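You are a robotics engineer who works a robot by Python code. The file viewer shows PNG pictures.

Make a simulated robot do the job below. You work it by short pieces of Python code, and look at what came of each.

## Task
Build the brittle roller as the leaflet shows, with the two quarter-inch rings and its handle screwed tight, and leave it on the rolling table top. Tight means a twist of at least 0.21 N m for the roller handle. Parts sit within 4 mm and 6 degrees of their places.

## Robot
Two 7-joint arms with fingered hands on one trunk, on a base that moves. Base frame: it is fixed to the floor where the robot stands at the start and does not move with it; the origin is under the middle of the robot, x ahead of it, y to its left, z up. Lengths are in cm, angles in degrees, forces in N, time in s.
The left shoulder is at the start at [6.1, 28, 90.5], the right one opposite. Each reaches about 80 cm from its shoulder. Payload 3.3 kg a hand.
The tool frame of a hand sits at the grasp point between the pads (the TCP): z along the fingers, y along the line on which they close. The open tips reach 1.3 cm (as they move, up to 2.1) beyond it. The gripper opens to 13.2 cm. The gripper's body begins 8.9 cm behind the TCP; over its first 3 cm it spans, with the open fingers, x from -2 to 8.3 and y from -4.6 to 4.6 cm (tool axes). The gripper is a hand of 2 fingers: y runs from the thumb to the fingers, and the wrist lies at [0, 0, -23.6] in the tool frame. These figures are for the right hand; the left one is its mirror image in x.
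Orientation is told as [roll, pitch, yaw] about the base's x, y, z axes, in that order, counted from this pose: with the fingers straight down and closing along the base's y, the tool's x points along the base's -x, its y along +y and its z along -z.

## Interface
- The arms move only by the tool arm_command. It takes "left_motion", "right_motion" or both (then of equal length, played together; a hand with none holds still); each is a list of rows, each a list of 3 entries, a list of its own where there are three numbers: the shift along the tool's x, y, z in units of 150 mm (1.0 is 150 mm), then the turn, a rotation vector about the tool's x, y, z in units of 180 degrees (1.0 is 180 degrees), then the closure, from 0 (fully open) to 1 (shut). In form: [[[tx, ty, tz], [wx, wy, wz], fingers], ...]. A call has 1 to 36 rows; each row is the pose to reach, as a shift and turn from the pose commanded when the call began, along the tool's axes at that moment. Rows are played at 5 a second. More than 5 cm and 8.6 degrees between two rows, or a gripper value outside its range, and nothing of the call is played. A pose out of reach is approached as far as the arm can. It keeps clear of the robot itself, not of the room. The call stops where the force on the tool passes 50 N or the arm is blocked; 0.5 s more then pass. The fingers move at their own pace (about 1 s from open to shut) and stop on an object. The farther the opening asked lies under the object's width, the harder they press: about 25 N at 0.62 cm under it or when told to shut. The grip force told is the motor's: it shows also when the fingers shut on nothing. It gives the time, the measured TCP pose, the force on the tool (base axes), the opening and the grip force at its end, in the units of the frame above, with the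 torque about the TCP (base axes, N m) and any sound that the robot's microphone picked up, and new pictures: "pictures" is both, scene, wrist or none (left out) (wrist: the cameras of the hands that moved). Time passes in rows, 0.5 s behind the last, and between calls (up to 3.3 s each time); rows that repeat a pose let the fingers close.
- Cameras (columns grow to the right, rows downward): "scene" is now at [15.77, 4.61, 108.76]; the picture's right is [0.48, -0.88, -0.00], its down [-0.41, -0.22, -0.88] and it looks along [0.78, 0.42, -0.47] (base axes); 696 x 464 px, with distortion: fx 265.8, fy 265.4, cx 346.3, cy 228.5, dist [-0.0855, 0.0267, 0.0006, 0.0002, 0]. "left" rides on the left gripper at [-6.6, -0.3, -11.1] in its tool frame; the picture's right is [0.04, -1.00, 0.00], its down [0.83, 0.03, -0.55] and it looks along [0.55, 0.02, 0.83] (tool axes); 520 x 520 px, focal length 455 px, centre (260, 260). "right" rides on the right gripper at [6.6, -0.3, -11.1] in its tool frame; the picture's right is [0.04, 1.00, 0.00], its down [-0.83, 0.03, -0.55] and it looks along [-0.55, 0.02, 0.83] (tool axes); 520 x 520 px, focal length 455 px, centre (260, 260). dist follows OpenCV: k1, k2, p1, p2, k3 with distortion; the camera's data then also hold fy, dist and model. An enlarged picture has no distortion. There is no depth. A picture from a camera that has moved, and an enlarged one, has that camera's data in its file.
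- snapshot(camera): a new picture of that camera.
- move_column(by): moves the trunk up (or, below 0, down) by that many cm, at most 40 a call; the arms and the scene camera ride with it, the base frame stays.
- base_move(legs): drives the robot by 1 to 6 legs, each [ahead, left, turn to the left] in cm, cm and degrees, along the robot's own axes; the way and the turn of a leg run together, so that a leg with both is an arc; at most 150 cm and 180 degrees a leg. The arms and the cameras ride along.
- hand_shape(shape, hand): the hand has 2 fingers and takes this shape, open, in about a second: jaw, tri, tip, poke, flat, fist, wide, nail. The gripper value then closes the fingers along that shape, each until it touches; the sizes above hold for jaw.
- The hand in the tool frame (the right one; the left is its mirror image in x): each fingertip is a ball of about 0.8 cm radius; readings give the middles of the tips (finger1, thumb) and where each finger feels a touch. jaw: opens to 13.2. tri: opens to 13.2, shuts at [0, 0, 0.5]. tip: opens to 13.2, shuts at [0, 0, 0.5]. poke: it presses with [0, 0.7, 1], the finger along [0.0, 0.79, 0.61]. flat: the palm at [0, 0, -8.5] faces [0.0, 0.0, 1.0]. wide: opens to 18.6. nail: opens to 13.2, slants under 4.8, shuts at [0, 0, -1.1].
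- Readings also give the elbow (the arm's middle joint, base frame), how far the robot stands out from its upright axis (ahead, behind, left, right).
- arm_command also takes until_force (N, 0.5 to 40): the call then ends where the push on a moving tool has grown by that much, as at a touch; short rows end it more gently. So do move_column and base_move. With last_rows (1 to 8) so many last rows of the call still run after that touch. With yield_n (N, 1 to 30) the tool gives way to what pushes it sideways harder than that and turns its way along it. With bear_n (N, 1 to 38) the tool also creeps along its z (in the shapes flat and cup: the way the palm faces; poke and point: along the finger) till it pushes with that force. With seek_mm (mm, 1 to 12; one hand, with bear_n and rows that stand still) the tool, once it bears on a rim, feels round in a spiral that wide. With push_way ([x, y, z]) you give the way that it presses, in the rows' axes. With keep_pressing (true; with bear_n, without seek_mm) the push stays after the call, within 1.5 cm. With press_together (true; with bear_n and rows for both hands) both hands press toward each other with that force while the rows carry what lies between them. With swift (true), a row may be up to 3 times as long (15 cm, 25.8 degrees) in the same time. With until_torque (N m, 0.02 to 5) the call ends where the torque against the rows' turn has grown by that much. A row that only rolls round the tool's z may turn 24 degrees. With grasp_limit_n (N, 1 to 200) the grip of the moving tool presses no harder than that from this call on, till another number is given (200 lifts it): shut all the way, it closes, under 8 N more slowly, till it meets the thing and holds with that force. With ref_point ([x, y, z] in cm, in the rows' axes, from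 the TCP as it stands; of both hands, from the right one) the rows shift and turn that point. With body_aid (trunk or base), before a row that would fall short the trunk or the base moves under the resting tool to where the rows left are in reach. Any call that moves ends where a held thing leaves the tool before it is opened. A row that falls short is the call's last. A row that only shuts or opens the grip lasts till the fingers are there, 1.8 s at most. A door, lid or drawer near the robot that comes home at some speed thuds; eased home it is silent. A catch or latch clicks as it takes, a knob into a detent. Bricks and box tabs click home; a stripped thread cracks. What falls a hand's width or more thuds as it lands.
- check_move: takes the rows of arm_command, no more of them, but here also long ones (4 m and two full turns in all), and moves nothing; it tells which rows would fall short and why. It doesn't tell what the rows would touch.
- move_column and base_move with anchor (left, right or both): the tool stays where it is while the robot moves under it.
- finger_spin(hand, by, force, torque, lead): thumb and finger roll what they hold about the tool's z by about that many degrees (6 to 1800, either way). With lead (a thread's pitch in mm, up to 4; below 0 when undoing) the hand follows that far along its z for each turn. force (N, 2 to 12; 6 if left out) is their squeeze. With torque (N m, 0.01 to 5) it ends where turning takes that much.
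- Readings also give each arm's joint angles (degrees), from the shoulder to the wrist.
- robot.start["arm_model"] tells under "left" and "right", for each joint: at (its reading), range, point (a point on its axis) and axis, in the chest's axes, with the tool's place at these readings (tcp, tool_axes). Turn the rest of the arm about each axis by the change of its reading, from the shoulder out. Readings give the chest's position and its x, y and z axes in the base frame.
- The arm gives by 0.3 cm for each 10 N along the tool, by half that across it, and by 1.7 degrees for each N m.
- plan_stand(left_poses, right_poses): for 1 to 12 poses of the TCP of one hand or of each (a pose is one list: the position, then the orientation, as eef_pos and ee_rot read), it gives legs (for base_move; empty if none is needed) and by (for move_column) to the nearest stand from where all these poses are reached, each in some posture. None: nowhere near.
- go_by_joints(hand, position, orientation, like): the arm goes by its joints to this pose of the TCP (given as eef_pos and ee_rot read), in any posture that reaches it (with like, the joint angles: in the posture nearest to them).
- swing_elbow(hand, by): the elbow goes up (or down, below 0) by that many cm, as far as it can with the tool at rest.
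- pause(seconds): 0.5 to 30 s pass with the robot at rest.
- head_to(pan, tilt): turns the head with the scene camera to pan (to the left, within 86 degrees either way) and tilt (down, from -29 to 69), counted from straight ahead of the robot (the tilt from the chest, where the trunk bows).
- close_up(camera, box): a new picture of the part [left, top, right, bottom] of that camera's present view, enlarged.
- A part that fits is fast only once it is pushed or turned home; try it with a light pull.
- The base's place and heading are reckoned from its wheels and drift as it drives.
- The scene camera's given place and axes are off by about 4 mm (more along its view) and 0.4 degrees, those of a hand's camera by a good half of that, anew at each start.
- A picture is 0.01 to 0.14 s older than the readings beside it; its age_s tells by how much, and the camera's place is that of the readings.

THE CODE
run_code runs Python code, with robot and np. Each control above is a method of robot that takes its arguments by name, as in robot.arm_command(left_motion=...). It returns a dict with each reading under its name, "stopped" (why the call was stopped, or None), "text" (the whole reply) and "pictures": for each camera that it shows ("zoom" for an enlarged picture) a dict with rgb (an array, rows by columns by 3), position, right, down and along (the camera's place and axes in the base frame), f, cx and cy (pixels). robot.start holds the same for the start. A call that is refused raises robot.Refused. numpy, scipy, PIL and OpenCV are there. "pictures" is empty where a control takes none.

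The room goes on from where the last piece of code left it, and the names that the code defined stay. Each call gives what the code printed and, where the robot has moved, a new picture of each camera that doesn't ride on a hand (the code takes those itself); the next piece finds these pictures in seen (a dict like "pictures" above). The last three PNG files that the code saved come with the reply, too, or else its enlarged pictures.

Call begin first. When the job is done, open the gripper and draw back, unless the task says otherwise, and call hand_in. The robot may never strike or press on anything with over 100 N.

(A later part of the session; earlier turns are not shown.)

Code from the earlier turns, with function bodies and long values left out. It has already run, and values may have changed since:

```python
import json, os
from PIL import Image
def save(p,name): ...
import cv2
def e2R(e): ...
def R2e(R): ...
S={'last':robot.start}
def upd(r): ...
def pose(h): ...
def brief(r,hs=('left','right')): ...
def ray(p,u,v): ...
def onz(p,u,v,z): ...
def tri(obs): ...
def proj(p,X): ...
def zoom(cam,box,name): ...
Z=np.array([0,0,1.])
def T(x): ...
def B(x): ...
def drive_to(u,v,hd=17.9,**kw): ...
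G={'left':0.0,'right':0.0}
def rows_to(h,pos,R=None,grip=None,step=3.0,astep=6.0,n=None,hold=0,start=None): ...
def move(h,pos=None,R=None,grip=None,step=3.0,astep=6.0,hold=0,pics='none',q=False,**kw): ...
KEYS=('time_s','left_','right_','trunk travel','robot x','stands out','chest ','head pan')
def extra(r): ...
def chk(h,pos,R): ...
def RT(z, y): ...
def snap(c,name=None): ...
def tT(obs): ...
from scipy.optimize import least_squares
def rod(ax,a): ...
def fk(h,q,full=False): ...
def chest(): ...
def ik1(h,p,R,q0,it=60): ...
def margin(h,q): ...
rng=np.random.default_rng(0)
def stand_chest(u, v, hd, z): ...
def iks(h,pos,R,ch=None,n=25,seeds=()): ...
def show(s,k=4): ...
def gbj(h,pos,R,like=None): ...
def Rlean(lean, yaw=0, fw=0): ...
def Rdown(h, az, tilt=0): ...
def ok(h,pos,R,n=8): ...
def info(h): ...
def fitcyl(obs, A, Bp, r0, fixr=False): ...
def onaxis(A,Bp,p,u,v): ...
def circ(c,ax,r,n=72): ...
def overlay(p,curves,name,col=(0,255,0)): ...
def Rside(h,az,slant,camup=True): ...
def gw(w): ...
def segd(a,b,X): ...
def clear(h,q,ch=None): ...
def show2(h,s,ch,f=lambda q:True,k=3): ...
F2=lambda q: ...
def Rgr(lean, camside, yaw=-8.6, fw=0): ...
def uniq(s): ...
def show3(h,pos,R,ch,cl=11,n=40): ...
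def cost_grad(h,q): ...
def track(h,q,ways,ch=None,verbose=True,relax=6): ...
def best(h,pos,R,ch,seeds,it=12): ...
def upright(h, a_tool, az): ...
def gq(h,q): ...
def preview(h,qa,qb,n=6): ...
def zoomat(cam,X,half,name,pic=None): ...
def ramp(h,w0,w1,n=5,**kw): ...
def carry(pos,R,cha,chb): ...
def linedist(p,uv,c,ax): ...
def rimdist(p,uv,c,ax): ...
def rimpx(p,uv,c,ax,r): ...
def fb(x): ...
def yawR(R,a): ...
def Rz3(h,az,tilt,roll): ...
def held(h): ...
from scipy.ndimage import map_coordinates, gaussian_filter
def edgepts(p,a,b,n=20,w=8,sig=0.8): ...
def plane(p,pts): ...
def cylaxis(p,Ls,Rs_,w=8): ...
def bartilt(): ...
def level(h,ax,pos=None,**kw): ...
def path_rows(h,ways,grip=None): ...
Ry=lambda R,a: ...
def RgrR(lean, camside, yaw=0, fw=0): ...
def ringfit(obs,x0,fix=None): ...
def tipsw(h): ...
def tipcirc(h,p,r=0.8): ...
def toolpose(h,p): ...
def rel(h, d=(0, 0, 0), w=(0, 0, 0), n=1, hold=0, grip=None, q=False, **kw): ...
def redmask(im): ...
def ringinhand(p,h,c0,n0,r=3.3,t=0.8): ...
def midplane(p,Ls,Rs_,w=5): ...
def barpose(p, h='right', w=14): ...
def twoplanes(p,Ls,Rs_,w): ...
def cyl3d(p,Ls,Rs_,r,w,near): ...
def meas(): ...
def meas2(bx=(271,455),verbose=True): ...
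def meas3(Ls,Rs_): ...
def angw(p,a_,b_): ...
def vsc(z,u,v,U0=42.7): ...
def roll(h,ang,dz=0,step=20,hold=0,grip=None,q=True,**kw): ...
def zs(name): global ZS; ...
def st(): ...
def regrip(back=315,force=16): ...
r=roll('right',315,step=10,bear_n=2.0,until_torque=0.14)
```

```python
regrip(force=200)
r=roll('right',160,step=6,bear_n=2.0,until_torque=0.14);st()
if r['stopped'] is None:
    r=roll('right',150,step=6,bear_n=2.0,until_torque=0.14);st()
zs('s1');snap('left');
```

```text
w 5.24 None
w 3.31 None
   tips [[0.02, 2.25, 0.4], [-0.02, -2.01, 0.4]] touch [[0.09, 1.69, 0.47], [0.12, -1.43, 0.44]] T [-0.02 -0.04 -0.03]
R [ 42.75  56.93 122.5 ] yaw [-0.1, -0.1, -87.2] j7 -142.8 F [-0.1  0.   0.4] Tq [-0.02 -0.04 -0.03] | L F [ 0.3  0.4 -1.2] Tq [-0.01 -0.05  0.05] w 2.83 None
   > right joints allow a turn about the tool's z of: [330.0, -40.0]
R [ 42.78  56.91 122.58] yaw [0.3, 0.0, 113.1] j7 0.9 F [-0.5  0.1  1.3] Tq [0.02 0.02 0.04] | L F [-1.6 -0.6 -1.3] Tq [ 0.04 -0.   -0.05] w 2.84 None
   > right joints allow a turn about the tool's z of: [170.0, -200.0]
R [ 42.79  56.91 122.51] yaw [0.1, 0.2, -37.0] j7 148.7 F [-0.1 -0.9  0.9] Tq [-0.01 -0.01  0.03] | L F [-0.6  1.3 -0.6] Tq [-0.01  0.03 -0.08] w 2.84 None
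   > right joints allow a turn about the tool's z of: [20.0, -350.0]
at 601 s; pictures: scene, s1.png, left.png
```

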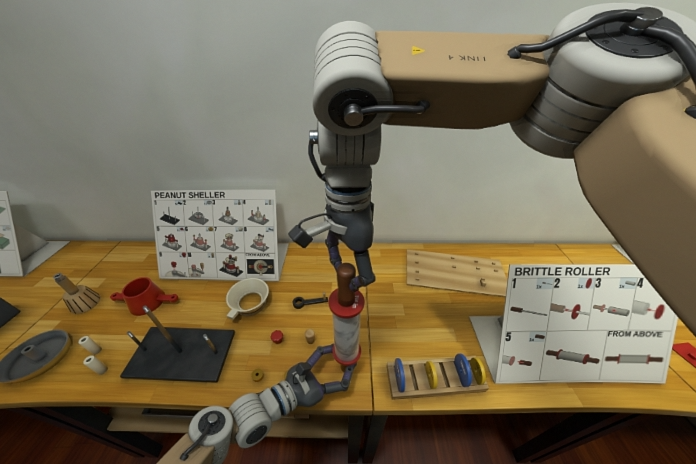

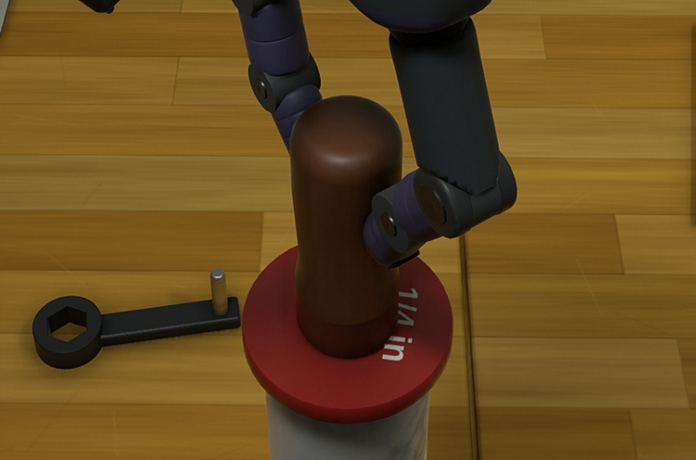

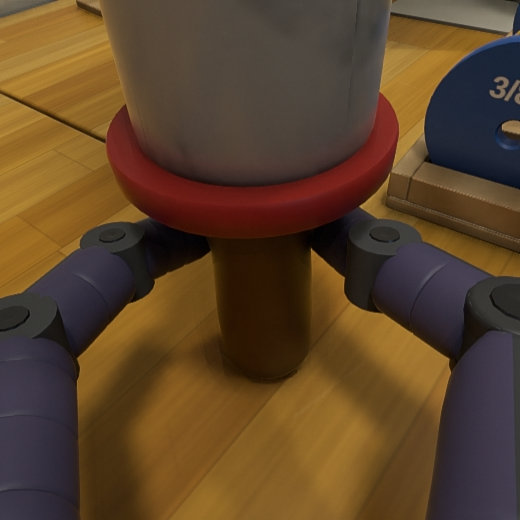

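```python
regrip(back=310,force=200)
r=roll('right',160,step=6,bear_n=2.0,until_torque=0.14);st()
if r['stopped'] is None:
    r=roll('right',150,step=6,bear_n=2.0,until_torque=0.14);st()
zs('s1');snap('left');
```

```text
w 5.26 None
w 3.42 None
   tips [[-0.07, 2.07, 0.58], [0.0, -1.96, 0.35]] touch [[0.04, 1.59, 0.46], [-0.01, -1.48, 0.43]] T [ 0.01 -0.03  0.04]
R [ 42.7   57.02 122.4 ] yaw [-0.1, 0.1, -86.9] j7 -144.1 F [0.2 1.  0.3] Tq [ 0.01 -0.03  0.04] | L F [-0.3  0.7 -1.5] Tq [ 0.01 -0.01 -0.01] w 2.76 None
   > right joints allow a turn about the tool's z of: [330.0, -40.0]
R [ 42.65  56.91 122.26] yaw [-0.2, -0.1, 113.0] j7 1.2 F [0.3 0.  1.1] Tq [-0.04 -0.01  0.03] | L F [-0.9 -0.5 -0.6] Tq [ 0.01 -0.03 -0.04] w 2.78 None
   > right joints allow a turn about the tool's z of: [170.0, -200.0]
R [ 42.7   57.08 122.07] yaw [0.1, 0.2, -36.9] j7 148.8 F [ 0.2 -0.1  0.8] Tq [ 0.02 -0.03  0.03] | L F [ 0.3  0.4 -0.9] Tq [-0.03  0.01 -0.04] w 2.77 None
   > right joints allow a turn about the tool's z of: [20.0, -350.0]
at 620 s; pictures: scene, s1.png, left.png
```

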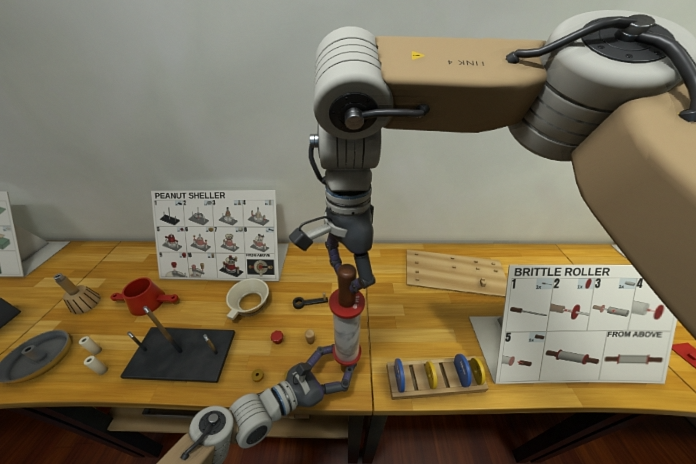

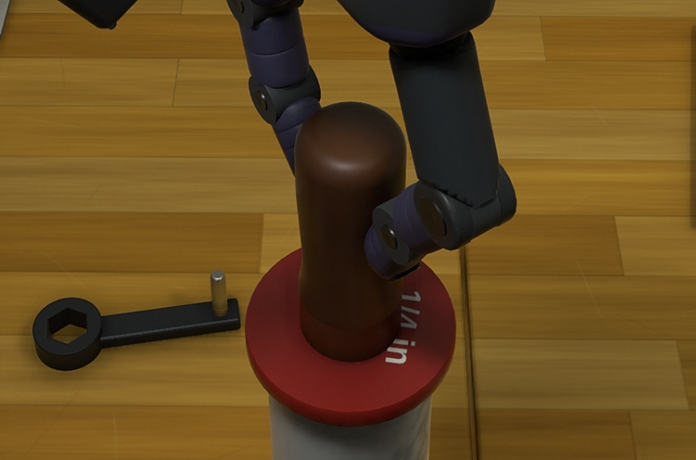

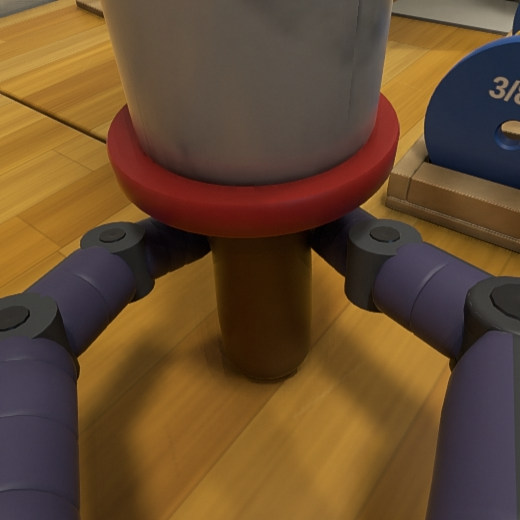

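```python
def gap(name):
    z=zs(name);im=z['rgb'];m=redmask(im)&(im[...,0]>70)
    ys=np.where(m[330:,:].any(0))[0];row=m[335];xs=np.where(row)[0];xc=(xs.min()+xs.max())/2
    a=edgepts(z,(xc-8,360),(xc+8,360),n=7,w=9)[:,1];b=edgepts(z,(xc-8,424),(xc+8,424),n=7,w=7)[:,1];t=edgepts(z,(xc-6,100),(xc+6,100),n=7,w=10)[:,1]
    print('xc',xc,'handle bottom',np.median(a),'ring bottom',np.median(b),'diff',np.median(b)-np.median(a),'top',np.median(t))
    Image.fromarray(np.clip(im[240:440,230:480].astype(float)*2.2,0,255).astype(np.uint8)).resize((750,600),Image.BICUBIC).save(name+'.png')
gap('s0')
ramp('right',2.6,5.4,4);rel('right',(0,0,0.5),q=True)
regrip(back=310,force=200)
r=roll('right',160,step=6,bear_n=2.0,until_torque=0.14);st()
if r['stopped'] is None:
    r=roll('right',150,step=6,bear_n=2.0,until_torque=0.14);st()
gap('s1')
```

```text
xc 350.0 handle bottom 361.5 ring bottom 426.5 diff 65.0 top 101.5
w 5.46 None
w 5.23 None
w 3.49 None
   tips [[0.01, 2.07, 0.51], [0.15, -2.06, 0.41]] touch [[0.0, 1.73, 0.51], [0.02, -1.47, 0.39]] T [ 0.02 -0.01  0.01]
R [ 42.75  56.91 122.6 ] yaw [0.0, 0.1, -87.0] j7 -143.2 F [-0.2 -0.3  0.5] Tq [ 0.02 -0.01  0.01] | L F [ 1.2  0.1 -0.9] Tq [ 0.01  0.05 -0.01] w 2.65 None
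   > right joints allow a turn about the tool's z of: [330.0, -40.0]
R [ 42.75  57.04 122.52] yaw [0.2, -0.3, 113.3] j7 1.0 F [-0.4  0.4  4.3] Tq [ 0.   -0.05  0.06] | L F [-0.5 -0.6 -1.5] Tq [ 0.06  0.01 -0.01] w 2.65 None
   > right joints allow a turn about the tool's z of: [170.0, -200.0]
R [ 42.69  57.02 122.56] yaw [0.2, 0.1, 52.2] j7 59.6 F [0.1 1.1 0.4] Tq [0.01 0.01 0.08] | L F [ 0.4 -0.4 -1.6] Tq [ 0.   -0.02 -0.08] w 2.78 stopped in row 11 (right hand): the torque grew by the amount asked; the commanded pose is now the measured one
   > right joints allow a turn about the tool's z of: [110.0, -260.0]
   > stopped in row 11 (right hand): the torque grew by the amount asked; the commanded pose is now the measured one
xc 350.0 handle bottom 364.5 ring bottom 428.5 diff 64.0 top 104.5
at 641 s; pictures: scene, s0.png, s1.png
```

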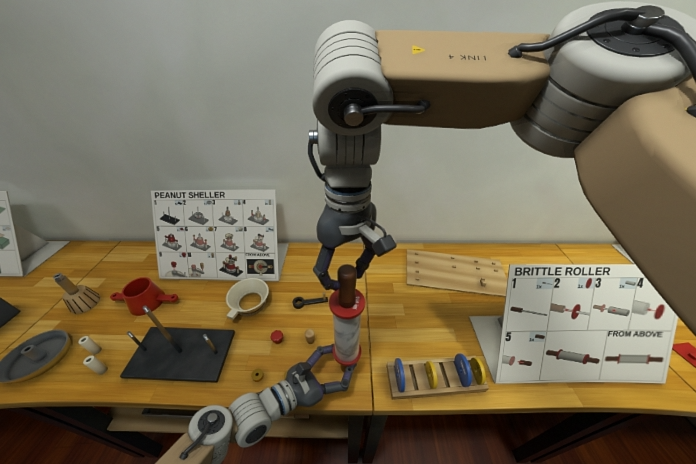

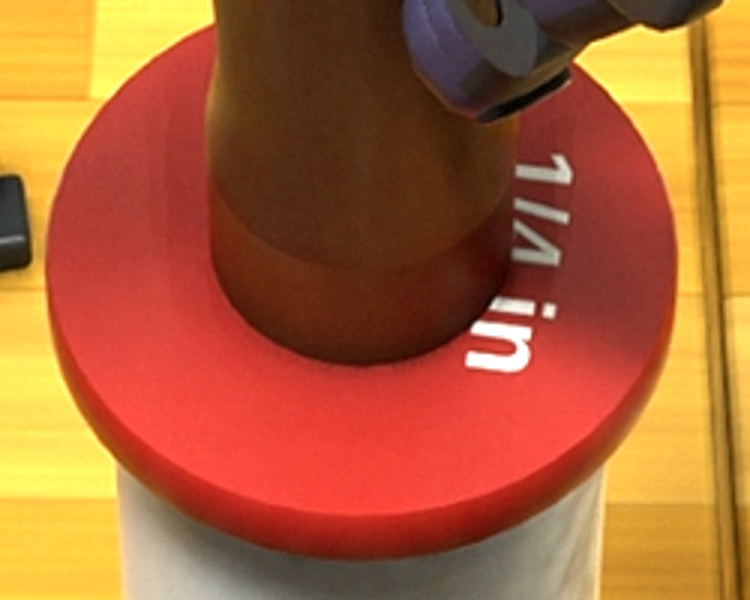

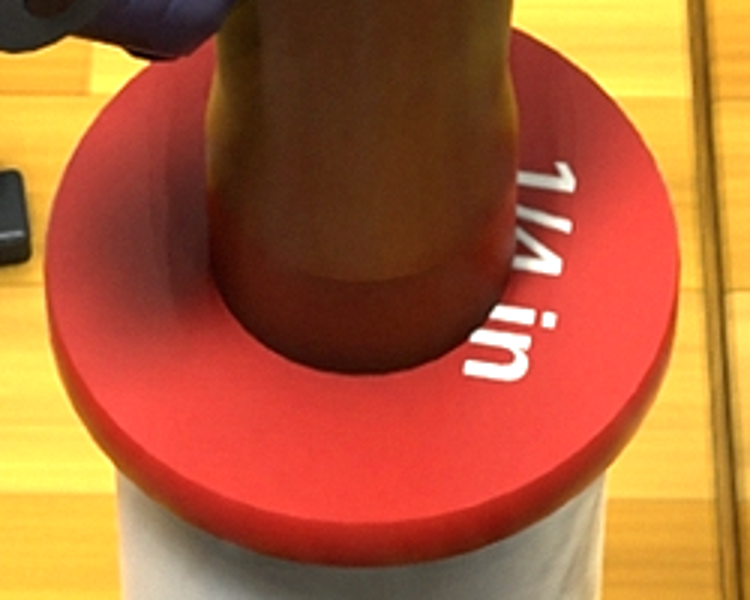

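```python
def tq(n=3):
    a=[];
    for i in range(n):
        r=upd(robot.pause(seconds=0.5));a.append([r['right_ft_torque'][2],r['left_ft_torque'][2]])
    return np.mean(a,0)
for i in range(10):
    r=roll('right',3,step=1.5);t0=[r['right_ft_torque'][2],r['left_ft_torque'][2]];t=tq(2)
    print(i,'yaw',S['last']['right_ee_rot'][2],'end',t0,'held',t.round(3),'F',T(S['last']['right_contact_force']).round(1),[l for l in r['text'].split('\n') if 'sound' in l or 'crack' in l or 'click' in l])
    if min(t[0],-t[1])>0.28 or t0[0]>0.38: break
gap('s1');snap('left');
```

```text
0 yaw 49.2 end [0.03, -0.07] held [0.005 0.005] F [ 0.3 -0.8  0.3] []
1 yaw 46.5 end [0.03, -0.02] held [ 0.025 -0.045] F [ 0.1 -1.1 -0.5] []
2 yaw 43.3 end [0.14, -0.15] held [-0.005 -0.035] F [ 0.5  0.5 -0.1] []
3 yaw 40.2 end [0.0, -0.05] held [ 0.015 -0.06 ] F [ 1.5 -0.2 -0.6] []
4 yaw 37.5 end [-0.01, -0.01] held [-0.005 -0.035] F [1.2 0.5 0. ] []
5 yaw 34.3 end [0.0, -0.06] held [-0.01 -0.06] F [1.5 0.1 0.5] []
6 yaw 31.2 end [-0.04, 0.0] held [-0.01  0.  ] F [0.6 1.  0. ] []
7 yaw 28.7 end [0.02, 0.0] held [ 0.02  -0.025] F [1.4 0.6 0.8] []
8 yaw 25.5 end [-0.01, -0.01] held [0. 0.] F [ 1.4  1.  -0.2] []
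9 yaw 22.5 end [0.0, -0.01] held [ 0.01 -0.03] F [1.  0.7 0.1] []
xc 348.0 handle bottom 358.5 ring bottom 421.5 diff 63.0 top 104.5
at 660 s; pictures: scene, s1.png, left.png
```

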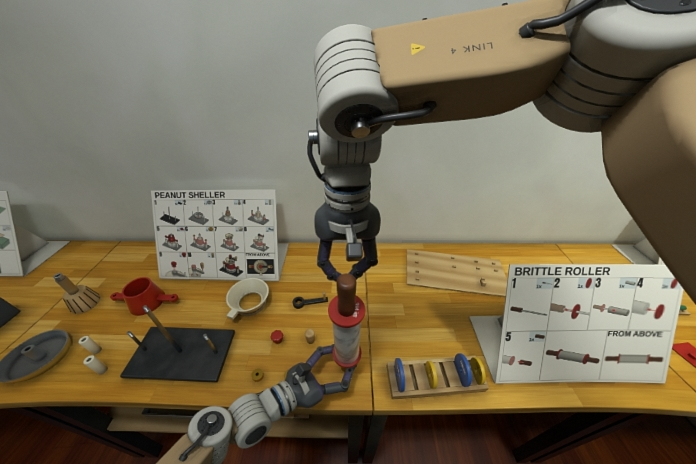

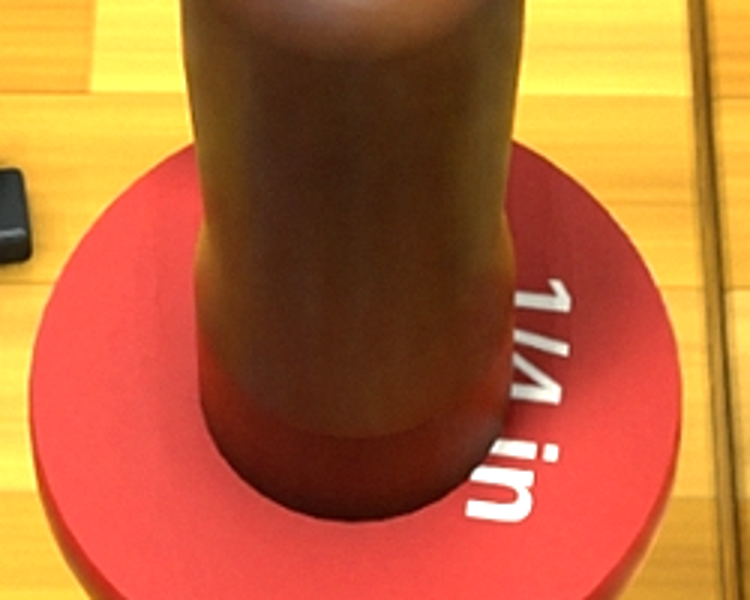

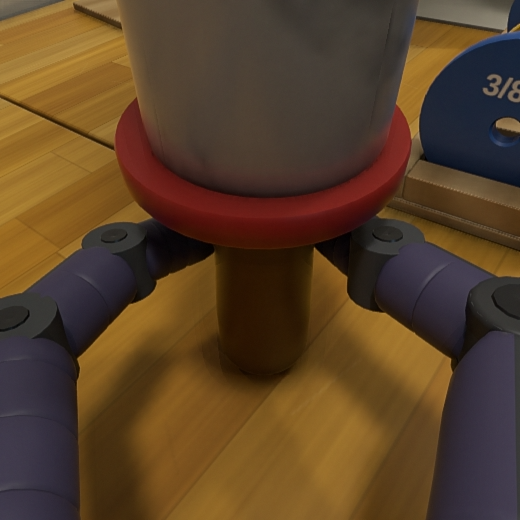

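```python
print(S['last']['text'])
print(T(pose('right')[0]),T(pose('left')[0]))
snap('right');zoomat('scene',B([42.7,57,110]),70,'z1');
```

```text
time_s: 659.9
left_eef_pos: [22.77, 67.69, 93.88]
left_ee_rot: [4.1, -78.7, -36.7]
left_contact_force: [-1.9, -0.5, -1.0]
left_mean force: [-2.23, -0.19, -2.36]
left_ft_torque: [0.08, -0.06, -0.02]
left_grip_width: 2.97
left_grasp_force: 25.3
left_shape: jaw
left_fingertips: [[-0.05, 1.8, 0.26], [-0.05, -2.23, 0.46]]
left_touch: [[0.02, 1.33, 0.33], [0.02, -1.76, 0.39]]
left_joint angles: [16.7, -1.4, -34.7, 49.9, -34.6, 14.4, 81.8]
left_elbow: [-18.62, 81.85, 112.79]
right_eef_pos: [23.21, 67.44, 122.5]
right_ee_rot: [-0.1, 0.2, 22.5]
right_contact_force: [0.7, 1.0, 0.1]
right_mean force: [0.63, 0.72, 0.09]
right_ft_torque: [0.0, -0.01, 0.01]
right_grip_width: 0.01
right_grasp_force: 25.2
right_shape: jaw
right_fingertips: [[-0.02, 0.98, 0.68], [0.04, -0.59, 0.47]]
right_joint angles: [124.9, 3.5, -112.9, 87.4, -71.1, 35.6, 94.2]
right_elbow: [22.11, 45.78, 155.83]
trunk travel left (down, up): [-68.0, 8.1]
robot x, y, heading: [-15.06, 53.8, 33.9]
stands out: [43.8, 31.0, 34.1, 34.4]
chest position: [-14.5, 53.92, 139.84]
chest axes: [[0.8301, 0.5576, -0.0042], [-0.5576, 0.8301, -0.0001], [0.0035, 0.0024, 1.0]]
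head pan, tilt: [-15.0, 38.1]
[ 42.81463642  57.0417795  122.5       ] [42.47277404 57.41491501 93.88      ]
at 660 s; pictures: right.png, z1.png
```

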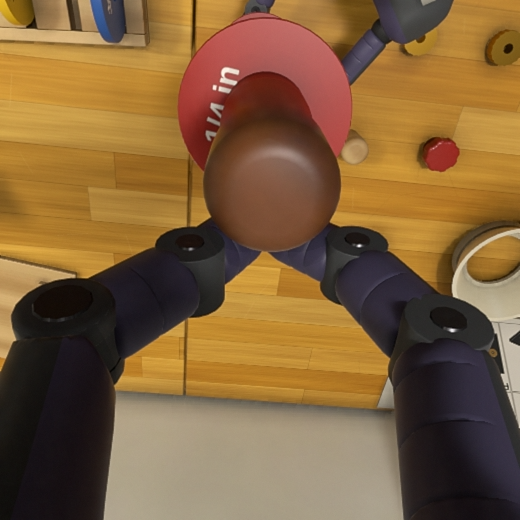

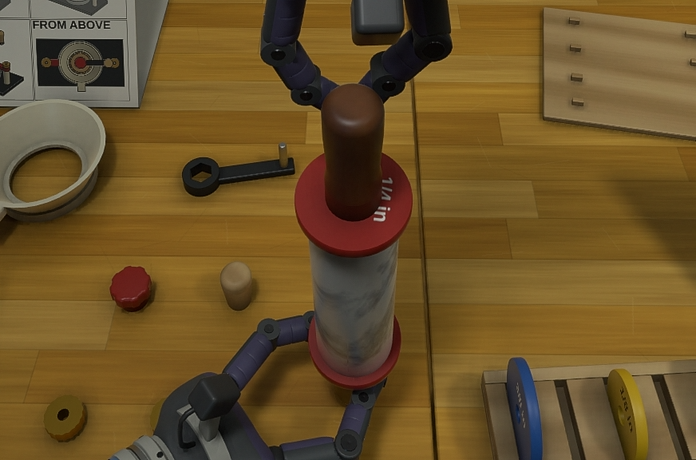

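```python
def lefttilt(name='left'):
    p=snap('left',name);n1,n2,k=twoplanes(p,[((112,5),(131,95))],[((400,5),(388,95))],22);ax=np.cross(n1,n2);ax/=np.linalg.norm(ax);ax*=np.sign(ax[2]);print('stack axis (left cam)',T(ax).round(3),k);return ax
lefttilt()
ramp('right',0,3.0,10);st();lefttilt()
ramp('right',3.0,6.0,10);st();lefttilt()
r=upd(robot.pause(seconds=1));print(T(r['left_mean force']).round(1));lefttilt();snap('right');
```

```text
stack axis (left cam) [-0.071  0.036  0.997] (12, 19)
w 2.82 None
R [ 42.8   57.07 122.5 ] yaw [-0.1, 0.2, 22.5] j7 94.1 F [ 0.2  0.2 -0.2] Tq [-0.02 -0.02 -0.06] | L F [-3.7  1.6 -1.6] Tq [-0.03 -0.03  0.02] w 2.82 None
   > right joints allow a turn about the tool's z of: [80.0, -290.0]
stack axis (left cam) [-0.044 -0.008  0.999] (14, 20)
w 5.92 None
R [ 42.82  57.03 122.5 ] yaw [-0.1, 0.2, 22.5] j7 94.2 F [-0.6 -0.   0.7] Tq [0.   0.01 0.02] | L F [ 0.9 -0.4 -2.3] Tq [ 0.01 -0.06  0.04] w 5.92 None
   > right joints allow a turn about the tool's z of: [80.0, -290.0]
stack axis (left cam) [-0.042  0.004  0.999] (15, 18)
[ 0.4  0.6 -2.1]
stack axis (left cam) [-0.074  0.083  0.994] (14, 18)
at 667 s; pictures: scene, left.png, right.png
```

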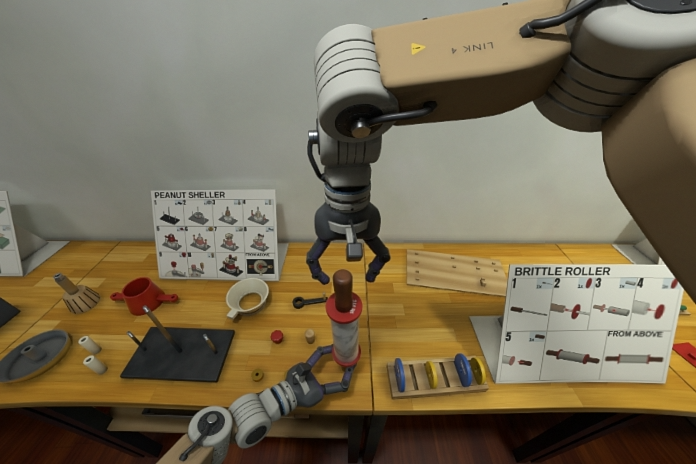

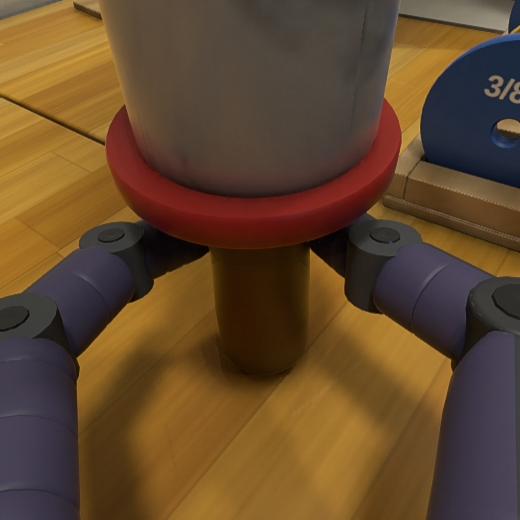

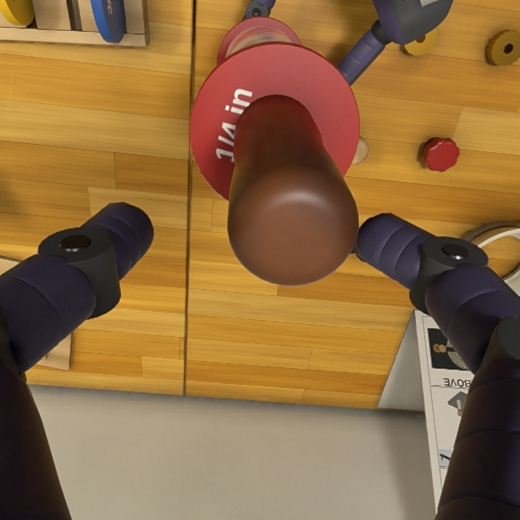

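```python
def ringtop(name='right',zr=116.3):
    p=snap('right',name);m=redmask(p['rgb'])&(p['rgb'][...,0]>75)
    im=p['rgb'].astype(float);m=(im[...,0]>1.55*im[...,1])&(im[...,0]>1.55*im[...,2])&(im[...,2]>0.8*im[...,1])&(im[...,0]>70)
    m=cv2.morphologyEx(m.astype(np.uint8),cv2.MORPH_CLOSE,np.ones((3,3)));cs,_=cv2.findContours(m,cv2.RETR_EXTERNAL,cv2.CHAIN_APPROX_NONE)
    X=np.array([onz(p,u,v,zr)[:2] for c in cs if len(c)>40 for u,v in c[::2,0]]);bst=None
    for _ in range(600):
        i,j=rng.choice(len(X),2,replace=False);d=X[j]-X[i];L=np.linalg.norm(d)
        if L<2 or L>6.4: continue
        for sg in(1,-1):
            c=(X[i]+X[j])/2+sg*np.array([-d[1],d[0]])/L*np.sqrt(3.3**2-L*L/4);k=np.abs(np.linalg.norm(X-c,axis=1)-3.3)<0.07
            if bst is None or k.sum()>bst[0].sum(): bst=(k,c)
    s=least_squares(lambda x:np.linalg.norm(X[bst[0]]-x[:2],axis=1)-x[2],[*bst[1],3.3]);pt,Rt=toolpose('right',p)
    c=np.r_[s.x[:2],zr]+Rt[:,0]*0.245
    print('ring2',T(c).round(2),'r',s.x[2].round(2),'n',bst[0].sum(),'rel right',T(c-pt)[:2].round(2),'rel left',T(c-pose('left')[0])[:2].round(2));return c,pt
ringtop()
for i in range(2):
    rel('left',(0.09,-0.055,0),n=3,hold=3);upd(robot.pause(seconds=1));ringtop()
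snap('left');
```

```text
ring2 [ 41.62  57.44 116.3 ] r 3.24 n 127 rel right [-1.23  0.46] rel left [-0.92  0.07]
left at T [42.56 57.28 93.83] F [ 0.2  0.8 -2.4] mean [ 0.5  0.4 -2.1] T [ 0.02 -0.03  0.  ] w 2.92 gf 25.4 stop None
ring2 [ 41.92  57.07 116.3 ] r 3.23 n 114 rel right [-0.93  0.09] rel left [-0.64 -0.23]
left at T [42.7  57.26 93.88] F [ 0.9  0.1 -3.1] mean [ 0.7  0.1 -2.1] T [ 0.02  0.03 -0.01] w 2.92 gf 24.9 stop None
ring2 [ 42.42  56.79 116.3 ] r 3.23 n 113 rel right [-0.43 -0.18] rel left [-0.28 -0.46]
at 672 s; pictures: scene, right.png, left.png
```

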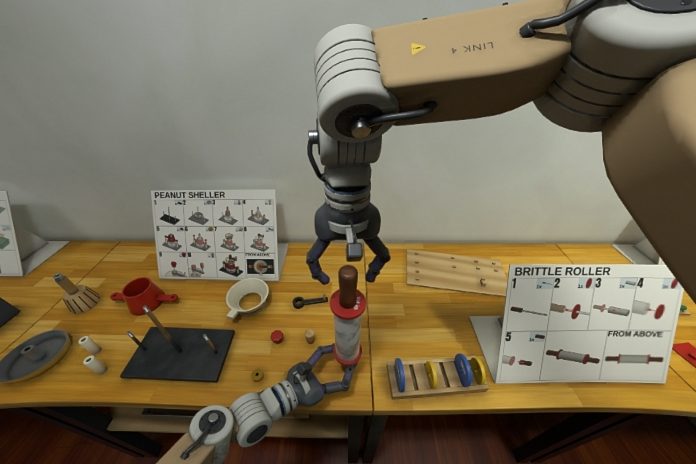

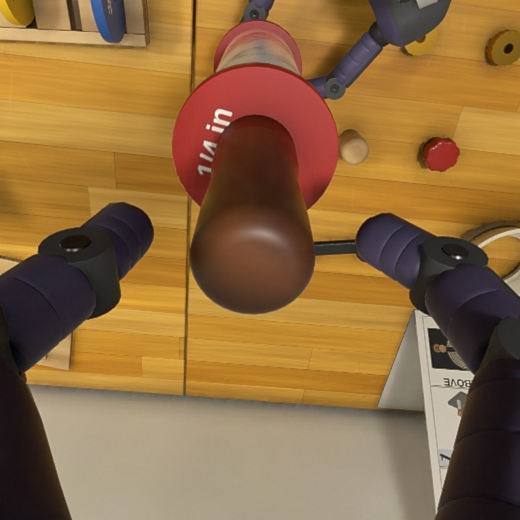

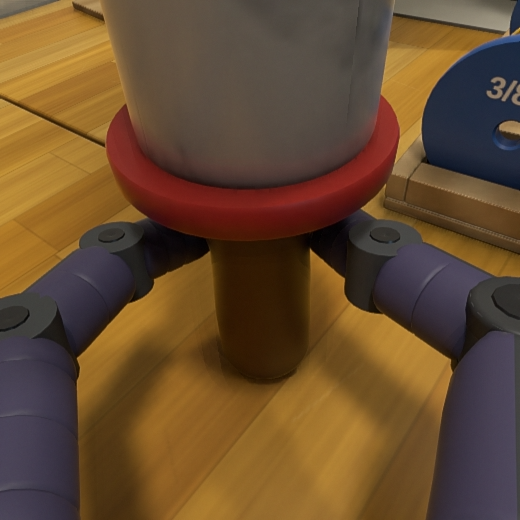

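```python
rel('left',(0.07,0.0,0),n=3,hold=3);upd(robot.pause(seconds=1));c,pt=ringtop()
roll('right',-90,hold=2);c2,pt2=ringtop()
d=T((c-pt)+(c2-pt2))/2;print(d)
rel('right',(d[0],d[1],0.1),n=2,hold=2)
def topoff(name):
    p=zoom('right',[170,180,350,360],name);pt,Rt=toolpose('right',p);axp=pt+Rt@[-0.245,0,0]
    c=axp+Z*(124.2-axp[2]);overlay(p,[circ(c,Z,1.6),circ(c+Z*0.8,Z,1.1)],name);print(proj(p,c))
topoff('o1');roll('right',-90,hold=2);topoff('o2');ringtop();st()
```

```text
left at T [42.53 57.23 93.8 ] F [ 0.2 -0.2 -2.1] mean [ 0.2  0.3 -2. ] T [-0.02  0.11  0.  ] w 2.92 gf 25.5 stop None
ring2 [ 42.71  56.8  116.3 ] r 3.24 n 107 rel right [-0.13 -0.16] rel left [ 0.17 -0.43]
ring2 [ 43.05  56.8  116.3 ] r 3.26 n 98 rel right [ 0.03 -0.05] rel left [ 0.52 -0.44]
[-0.05054039 -0.10317372 -6.2275667 ]
right at T [ 42.76  56.95 122.54] F [-0.5 -0.4  0.1] mean [-0.4  0.   0.2] T [-0.03 -0.02  0.03] w 5.93 gf 0.1 stop None
[259.99254462 292.22018974]
[259.59945026 283.45164145]
ring2 [ 42.82  57.01 116.3 ] r 3.26 n 77 rel right [0.12 0.14] rel left [ 0.29 -0.23]
R [ 42.72  56.97 122.52] yaw [0.1, -0.2, -157.2] j7 -74.3 F [ 0.3  0.2 -0.4] Tq [ 0.   -0.02 -0.01] | L F [ 1.8  0.4 -2.3] Tq [-0.    0.02 -0.01] w 5.93 None
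   > right joints allow a turn about the tool's z of: [260.0, -110.0]
at 678 s; pictures: scene, o1.png, o2.png, right.png
```

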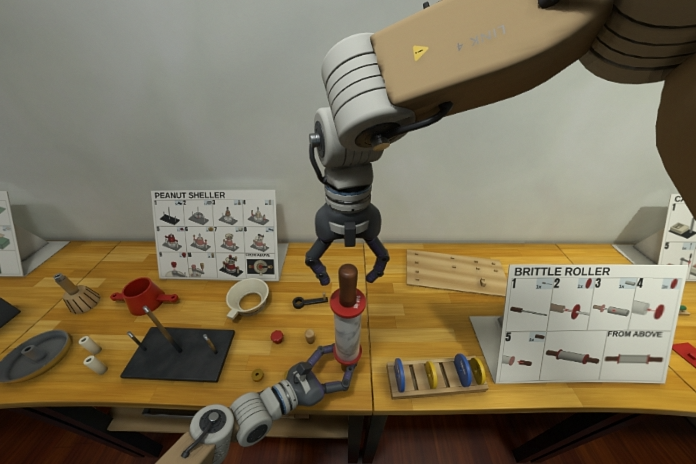

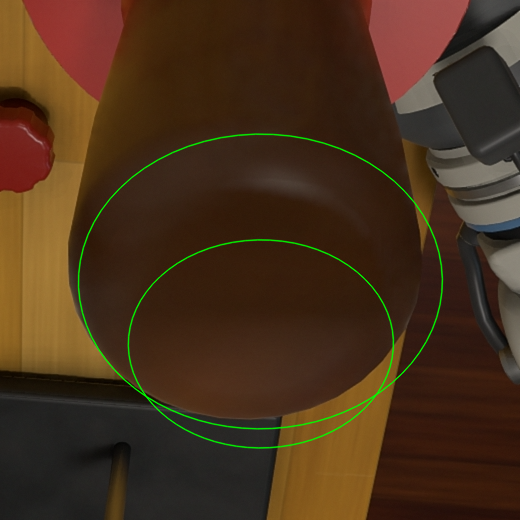

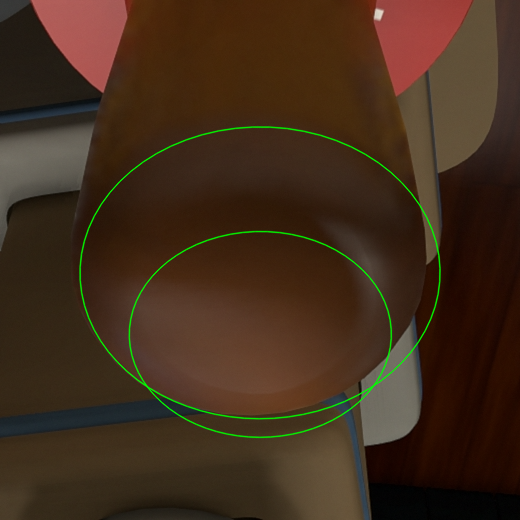

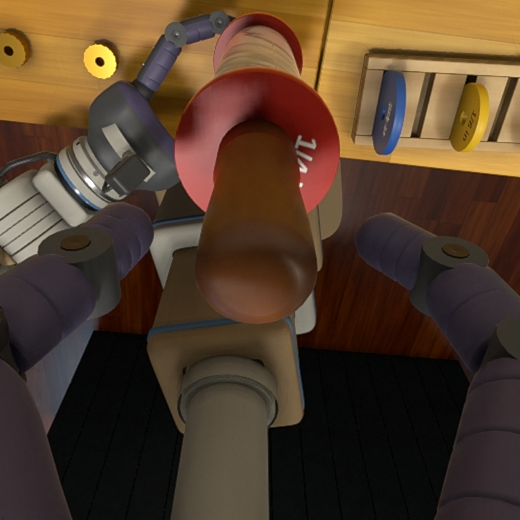

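```python
rel('right',(0.12,0.09,0),n=1,hold=3)
upd(robot.pause(seconds=1.5))
topoff('o1');snap('left','l0')
def tighten(tq_,step=5,n=24):
    ramp('right',5.9,3.9,2,grasp_limit_n=200)
    rows=[[[0,0,0],[0,0,0],1.0]]+[[[0,0,0],[0,0,step*i/180],1.0] for i in range(1,n+1)]
    y0=S['last']['right_ee_rot'][2];t0=S['last']['time_s']
    r=upd(robot.arm_command(right_motion=rows,pictures='wrist',until_torque=tq_));G['right']=1.0
    keep=r
    r2=upd(robot.arm_command(right_motion=[[[0,0,0],[0,0,0],gw(w)] for w in (3.0,3.6,4.6,5.9)],pictures='none'));G['right']=gw(5.9)
    print(keep['text']);print('turned',(y0-keep['right_ee_rot'][2])%360,'in',keep['time_s']-t0)
    save(keep['pictures']['right'],'g1.png');st()
tighten(0.26)
ringtop('g2');snap('left','l1');os.remove('o1.png');os.remove('l0.png')
```

```text
right at T [ 42.83  57.12 122.62] F [ 0.2 -0.1 -1. ] mean [-0.4 -0.2 -0.2] T [ 0.03 -0.02 -0.01] w 5.93 gf 0.0 stop None
[259.33089847 277.91533068]
w 3.92 None
time_s: 690.8
left_eef_pos: [23.14, 67.68, 93.93]
left_ee_rot: [4.9, -78.4, -37.6]
left_contact_force: [0.4, -0.9, -1.2]
left_ft_torque: [0.12, -0.02, 0.02]
left_grip_width: 2.84
left_grasp_force: 25.2
left_shape: jaw
left_fingertips: [[0.02, 1.7, 0.34], [0.01, -2.41, 0.58]]
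left_touch: [[0.01, 1.27, 0.28], [-0.01, -1.94, 0.36]]
left_joint angles: [17.5, -2.1, -35.0, 48.6, -34.3, 14.6, 81.5]
left_elbow: [-18.41, 82.01, 112.91]
right_eef_pos: [23.31, 67.53, 122.66]
right_ee_rot: [0.0, -0.1, 89.8]
right_contact_force: [-0.7, -0.4, 0.5]
right_ft_torque: [-0.03, 0.02, 0.02]
right_grip_width: 0.41
right_grasp_force: 0.1
right_shape: jaw
right_fingertips: [[-0.01, 1.59, 0.45], [-0.06, -0.38, 0.51]]
right_joint angles: [125.1, 3.6, -113.1, 87.4, -70.9, 35.6, 26.9]
right_elbow: [22.05, 45.52, 155.96]
right joints allow a turn about the tool's z of: [150.0, -220.0]
trunk travel left (down, up): [-68.1, 8.0]
robot x, y, heading: [-15.05, 53.8, 33.9]
stands out: [44.4, 31.0, 34.0, 34.4]
chest position: [-14.4, 53.85, 139.9]
chest axes: [[0.8301, 0.5576, -0.0046], [-0.5576, 0.8301, 0.0001], [0.0039, 0.0025, 1.0]]
head pan, tilt: [-15.0, 38.1]
stopped in row 25 (right hand): the held thing left the tool; the commanded pose is now the measured one
turned 112.80000000000001 in 8.899999999999977
R [ 42.93  57.12 122.64] yaw [0.0, -0.1, 89.9] j7 26.9 F [0.5 0.9 0.1] Tq [0.01 0.03 0.  ] | L F [ 0.4  1.1 -1.9] Tq [ 0.08 -0.02  0.01] w 5.77 None
   > right joints allow a turn about the tool's z of: [150.0, -220.0]
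ring2 [ 42.52  55.49 116.3 ] r 3.26 n 109 rel right [-0.53 -1.63] rel left [-0.32 -1.84]
at 693 s; pictures: scene, g1.png, g2.png, l1.png
```

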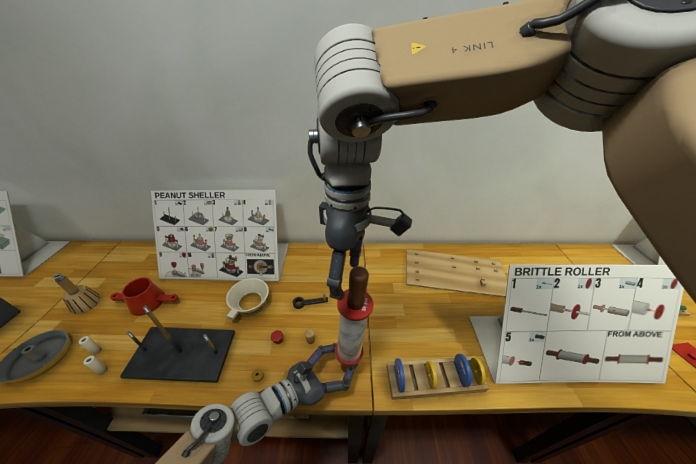

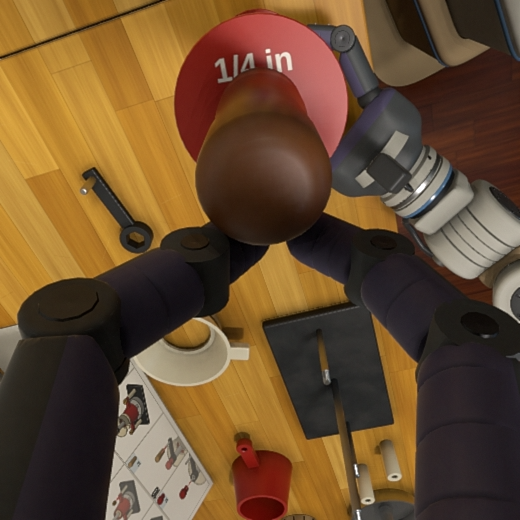

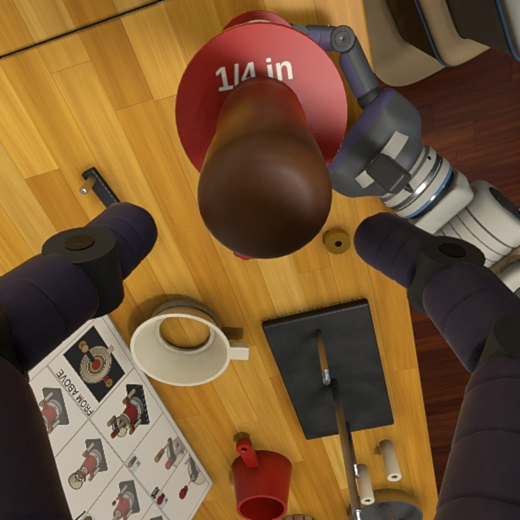

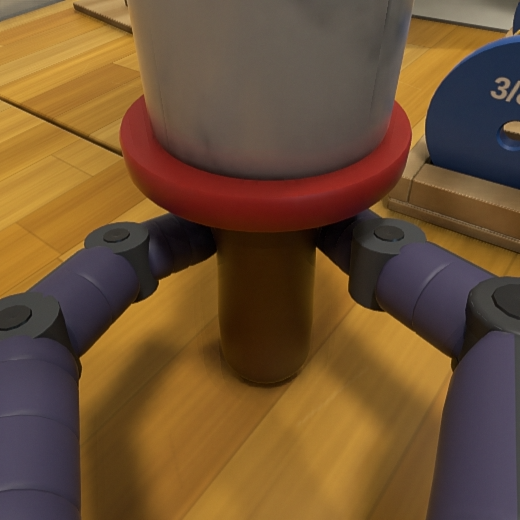

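```python
def plumb(iters=6,tol=0.15):
    for i in range(iters):
        c,pt=ringtop();e=np.array([0.15,-0.35])-T(c-LP[0])[:2]
        if np.linalg.norm(e)<tol: break
        d=e/4.0;n=np.linalg.norm(d);d*=min(1,0.14/n)
        rel('left',(d[0],d[1],0),n=3,hold=4,q=True);LP[0]=0.5*(LP[0]+B([d[0],d[1],0]))+0.5*pose('left')[0]
LP=[B([42.7,57.27,93.88])]
plumb(7);st();held('left');snap('left');
```

```text
ring2 [ 42.5   55.49 116.3 ] r 3.24 n 112 rel right [-0.54 -1.63] rel left [-0.33 -1.84]
ring2 [ 42.67  56.14 116.3 ] r 3.25 n 122 rel right [-0.37 -0.98] rel left [-0.2  -1.08]
ring2 [ 42.72  56.66 116.3 ] r 3.24 n 111 rel right [-0.32 -0.45] rel left [-0.19 -0.75]
ring2 [ 43.08  57.03 116.3 ] r 3.24 n 102 rel right [ 0.03 -0.07] rel left [ 0.13 -0.4 ]
R [ 42.93  57.1  122.63] yaw [0.0, -0.1, 89.9] j7 26.9 F [ 0.4 -0.3  0.1] Tq [0.01 0.01 0.01] | L F [-0.7 -1.  -2. ] Tq [-0.09  0.1   0.03] w 5.78 None
   > left joints allow a turn about the tool's z of: [350.0, -60.0]
   tips [[-0.05, 1.79, 0.38], [0.02, -2.23, 0.37]] touch [[0.04, 1.26, 0.41], [0.07, -1.77, 0.39]] T [-0.09  0.1   0.03]
at 697 s; pictures: scene, right.png, left.png
```

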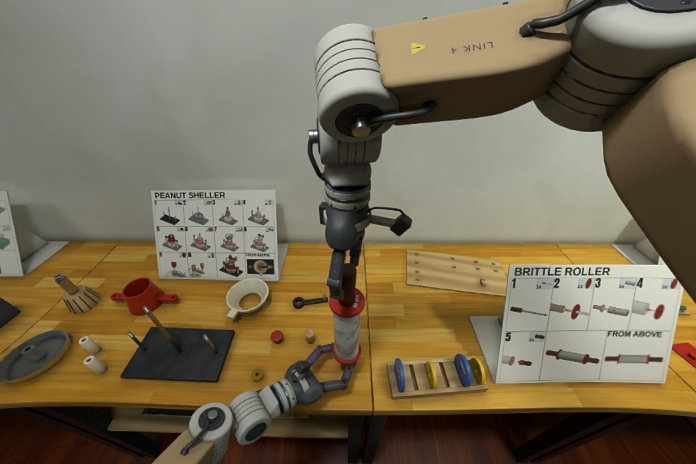

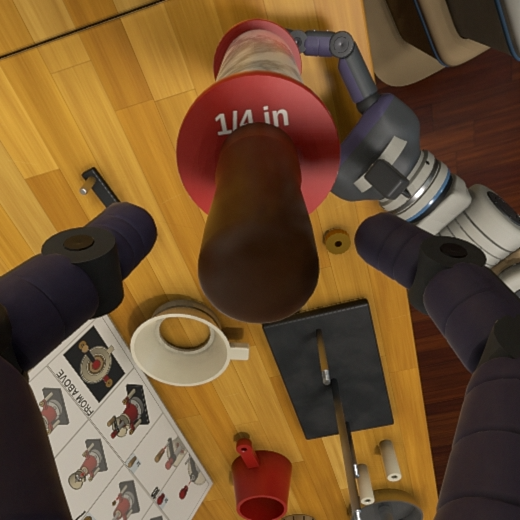

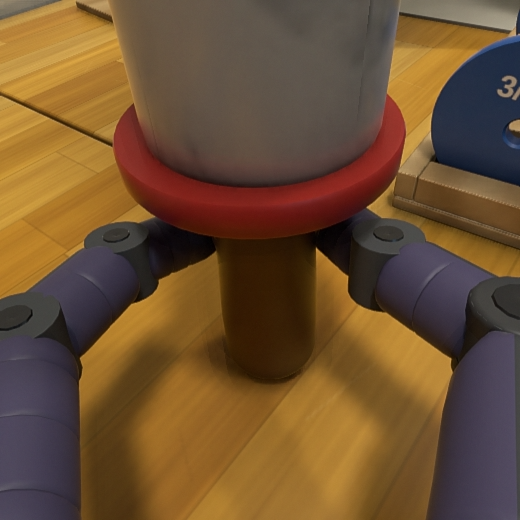

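```python
def latoff(name):
    p=zoom('right',[170,180,350,360],name);pt,Rt=toolpose('right',p);im=gaussian_filter(p['rgb'].astype(float),(1,1,0))
    L=edgepts(p,(78,225),(78,300),n=16,w=45)[:,0];R_=edgepts(p,(432,225),(432,300),n=16,w=45)[:,0]
    l,r_=np.percentile(L,20),np.percentile(R_,80);xc=(l+r_)/2;off=(xc-259.7)/(r_-l)*3.2
    print(name,'l,r',l,r_,'w',r_-l,'off y',round(off,3));return Rt[:,1]*off
def setyaw(y):
    a=(S['last']['right_ee_rot'][2]-y+180)%360-180
    if abs(a)>0.5: roll('right',a,hold=3)
def centre(bias=0.08):
    setyaw(17.9);upd(robot.pause(seconds=0.5));a=latoff('o1')
    roll('right',-90,hold=3);upd(robot.pause(seconds=0.5));b_=latoff('o2')
    d=T(a+b_+pose('right')[1][:,0]*bias);print('shift',d.round(2));rel('right',(d[0],d[1],0),hold=2,q=True)
upd(robot.pause(seconds=3));centre();latoff('o3');
```

```text
o1 l,r 86.5 438.5 w 352.0 off y 0.025
o2 l,r 69.5 417.5 w 348.0 off y -0.149
shift [ 0.15 -0.06  0.  ]
o3 l,r 84.5 432.5 w 348.0 off y -0.011
at 705 s; pictures: scene, o1.png, o2.png, o3.png
```

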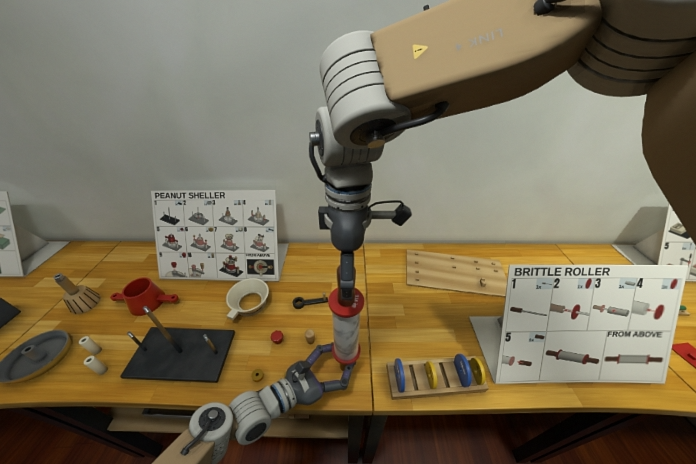

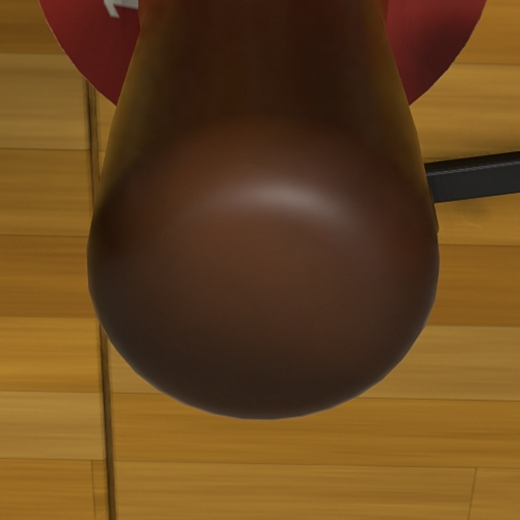

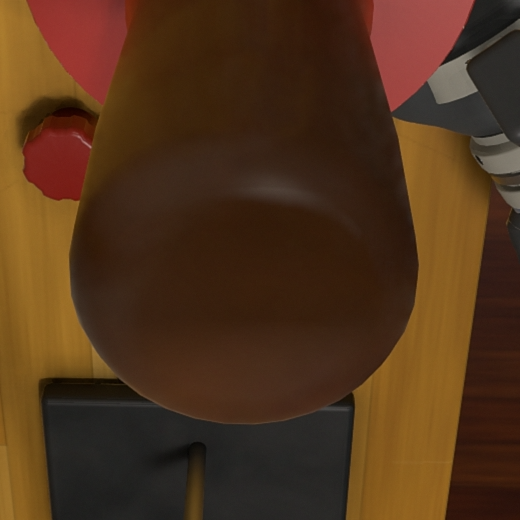

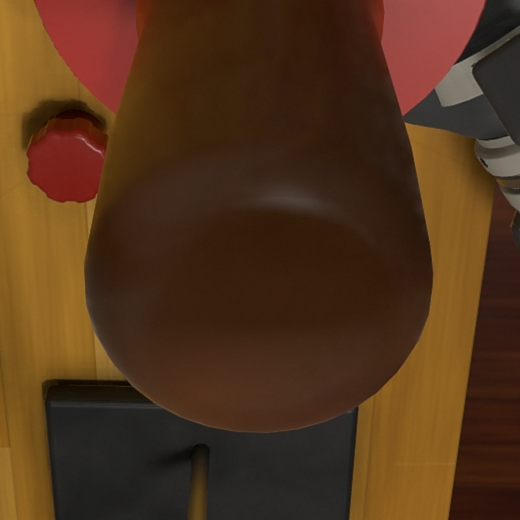

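```python
def rd(r): 
    print('t',r['time_s'],'yaw',r['right_ee_rot'][2],'Rtq',T(r['right_ft_torque']).round(2),'Ltq',T(r['left_ft_torque']).round(2),'RF',T(r['right_contact_force']).round(1),'w',r['right_grip_width'],'gf',r['right_grasp_force'],'touch',r.get('right_touch'),'tips',r['right_fingertips'],'Ltouch',r.get('left_touch'),r['stopped'])
    for l in r['text'].split('\n'):
        if not l.startswith(KEYS) and 'joints allow' not in l and not l.startswith('stopped'): print('   >',l)
def cmd(rows,pics='none',**kw):
    r=upd(robot.arm_command(right_motion=rows,pictures=pics,**kw));G['right']=rows[-1][2];return r
def opn(): return cmd([[[0,0,0],[0,0,0],gw(w)] for w in (3.0,3.6,4.6,5.9)])
def test(ang,n,tq_):
    cmd([[[0,0,0],[0,0,0],gw(w)] for w in (4.8,3.9)],grasp_limit_n=200)
    r=cmd([[[0,0,0],[0,0,0],1.0]],pics='wrist');rd(r);save(r['pictures']['right'],'g1.png')
    r=cmd([[[0,0,0],[0,0,ang*i/n/180],1.0] for i in range(1,n+1)],pics='wrist',until_torque=tq_);rd(r);save(r['pictures']['right'],'g2.png')
    rd(opn())
test(20,3,0.33)
snap('right','g3');
```

```text
t 707.2 yaw 107.6 Rtq [-0.02 -0.02 -0.01] Ltq [-0.    0.05  0.  ] RF [0.6 0.4 3.6] w 2.02 gf 0.0 touch None tips [[-0.05, 2.52, 0.71], [-0.04, -2.06, 0.57]] Ltouch [[-0.02, 1.51, 0.38], [-0.06, -1.75, 0.4]] None
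t 708.3 yaw 88.0 Rtq [ 0.03 -0.02  0.08] Ltq [-0.    0.09 -0.04] RF [ 0.8 -0.7  3. ] w 1.04 gf 0.2 touch None tips [[-0.01, 2.93, 0.83], [0.04, -1.5, 0.83]] Ltouch [[-0.02, 1.52, 0.38], [0.06, -1.51, 0.41]] None
t 710.7 yaw 87.7 Rtq [-0.01  0.    0.04] Ltq [-0.02  0.04  0.01] RF [ 1.  -0.   0.6] w 5.84 gf 0.1 touch None tips [[0.02, 3.65, 0.49], [-0.03, -3.75, 0.5]] Ltouch [[-0.04, 1.43, 0.38], [0.05, -1.61, 0.38]] None
at 711 s; pictures: scene, g1.png, g2.png, g3.png
```

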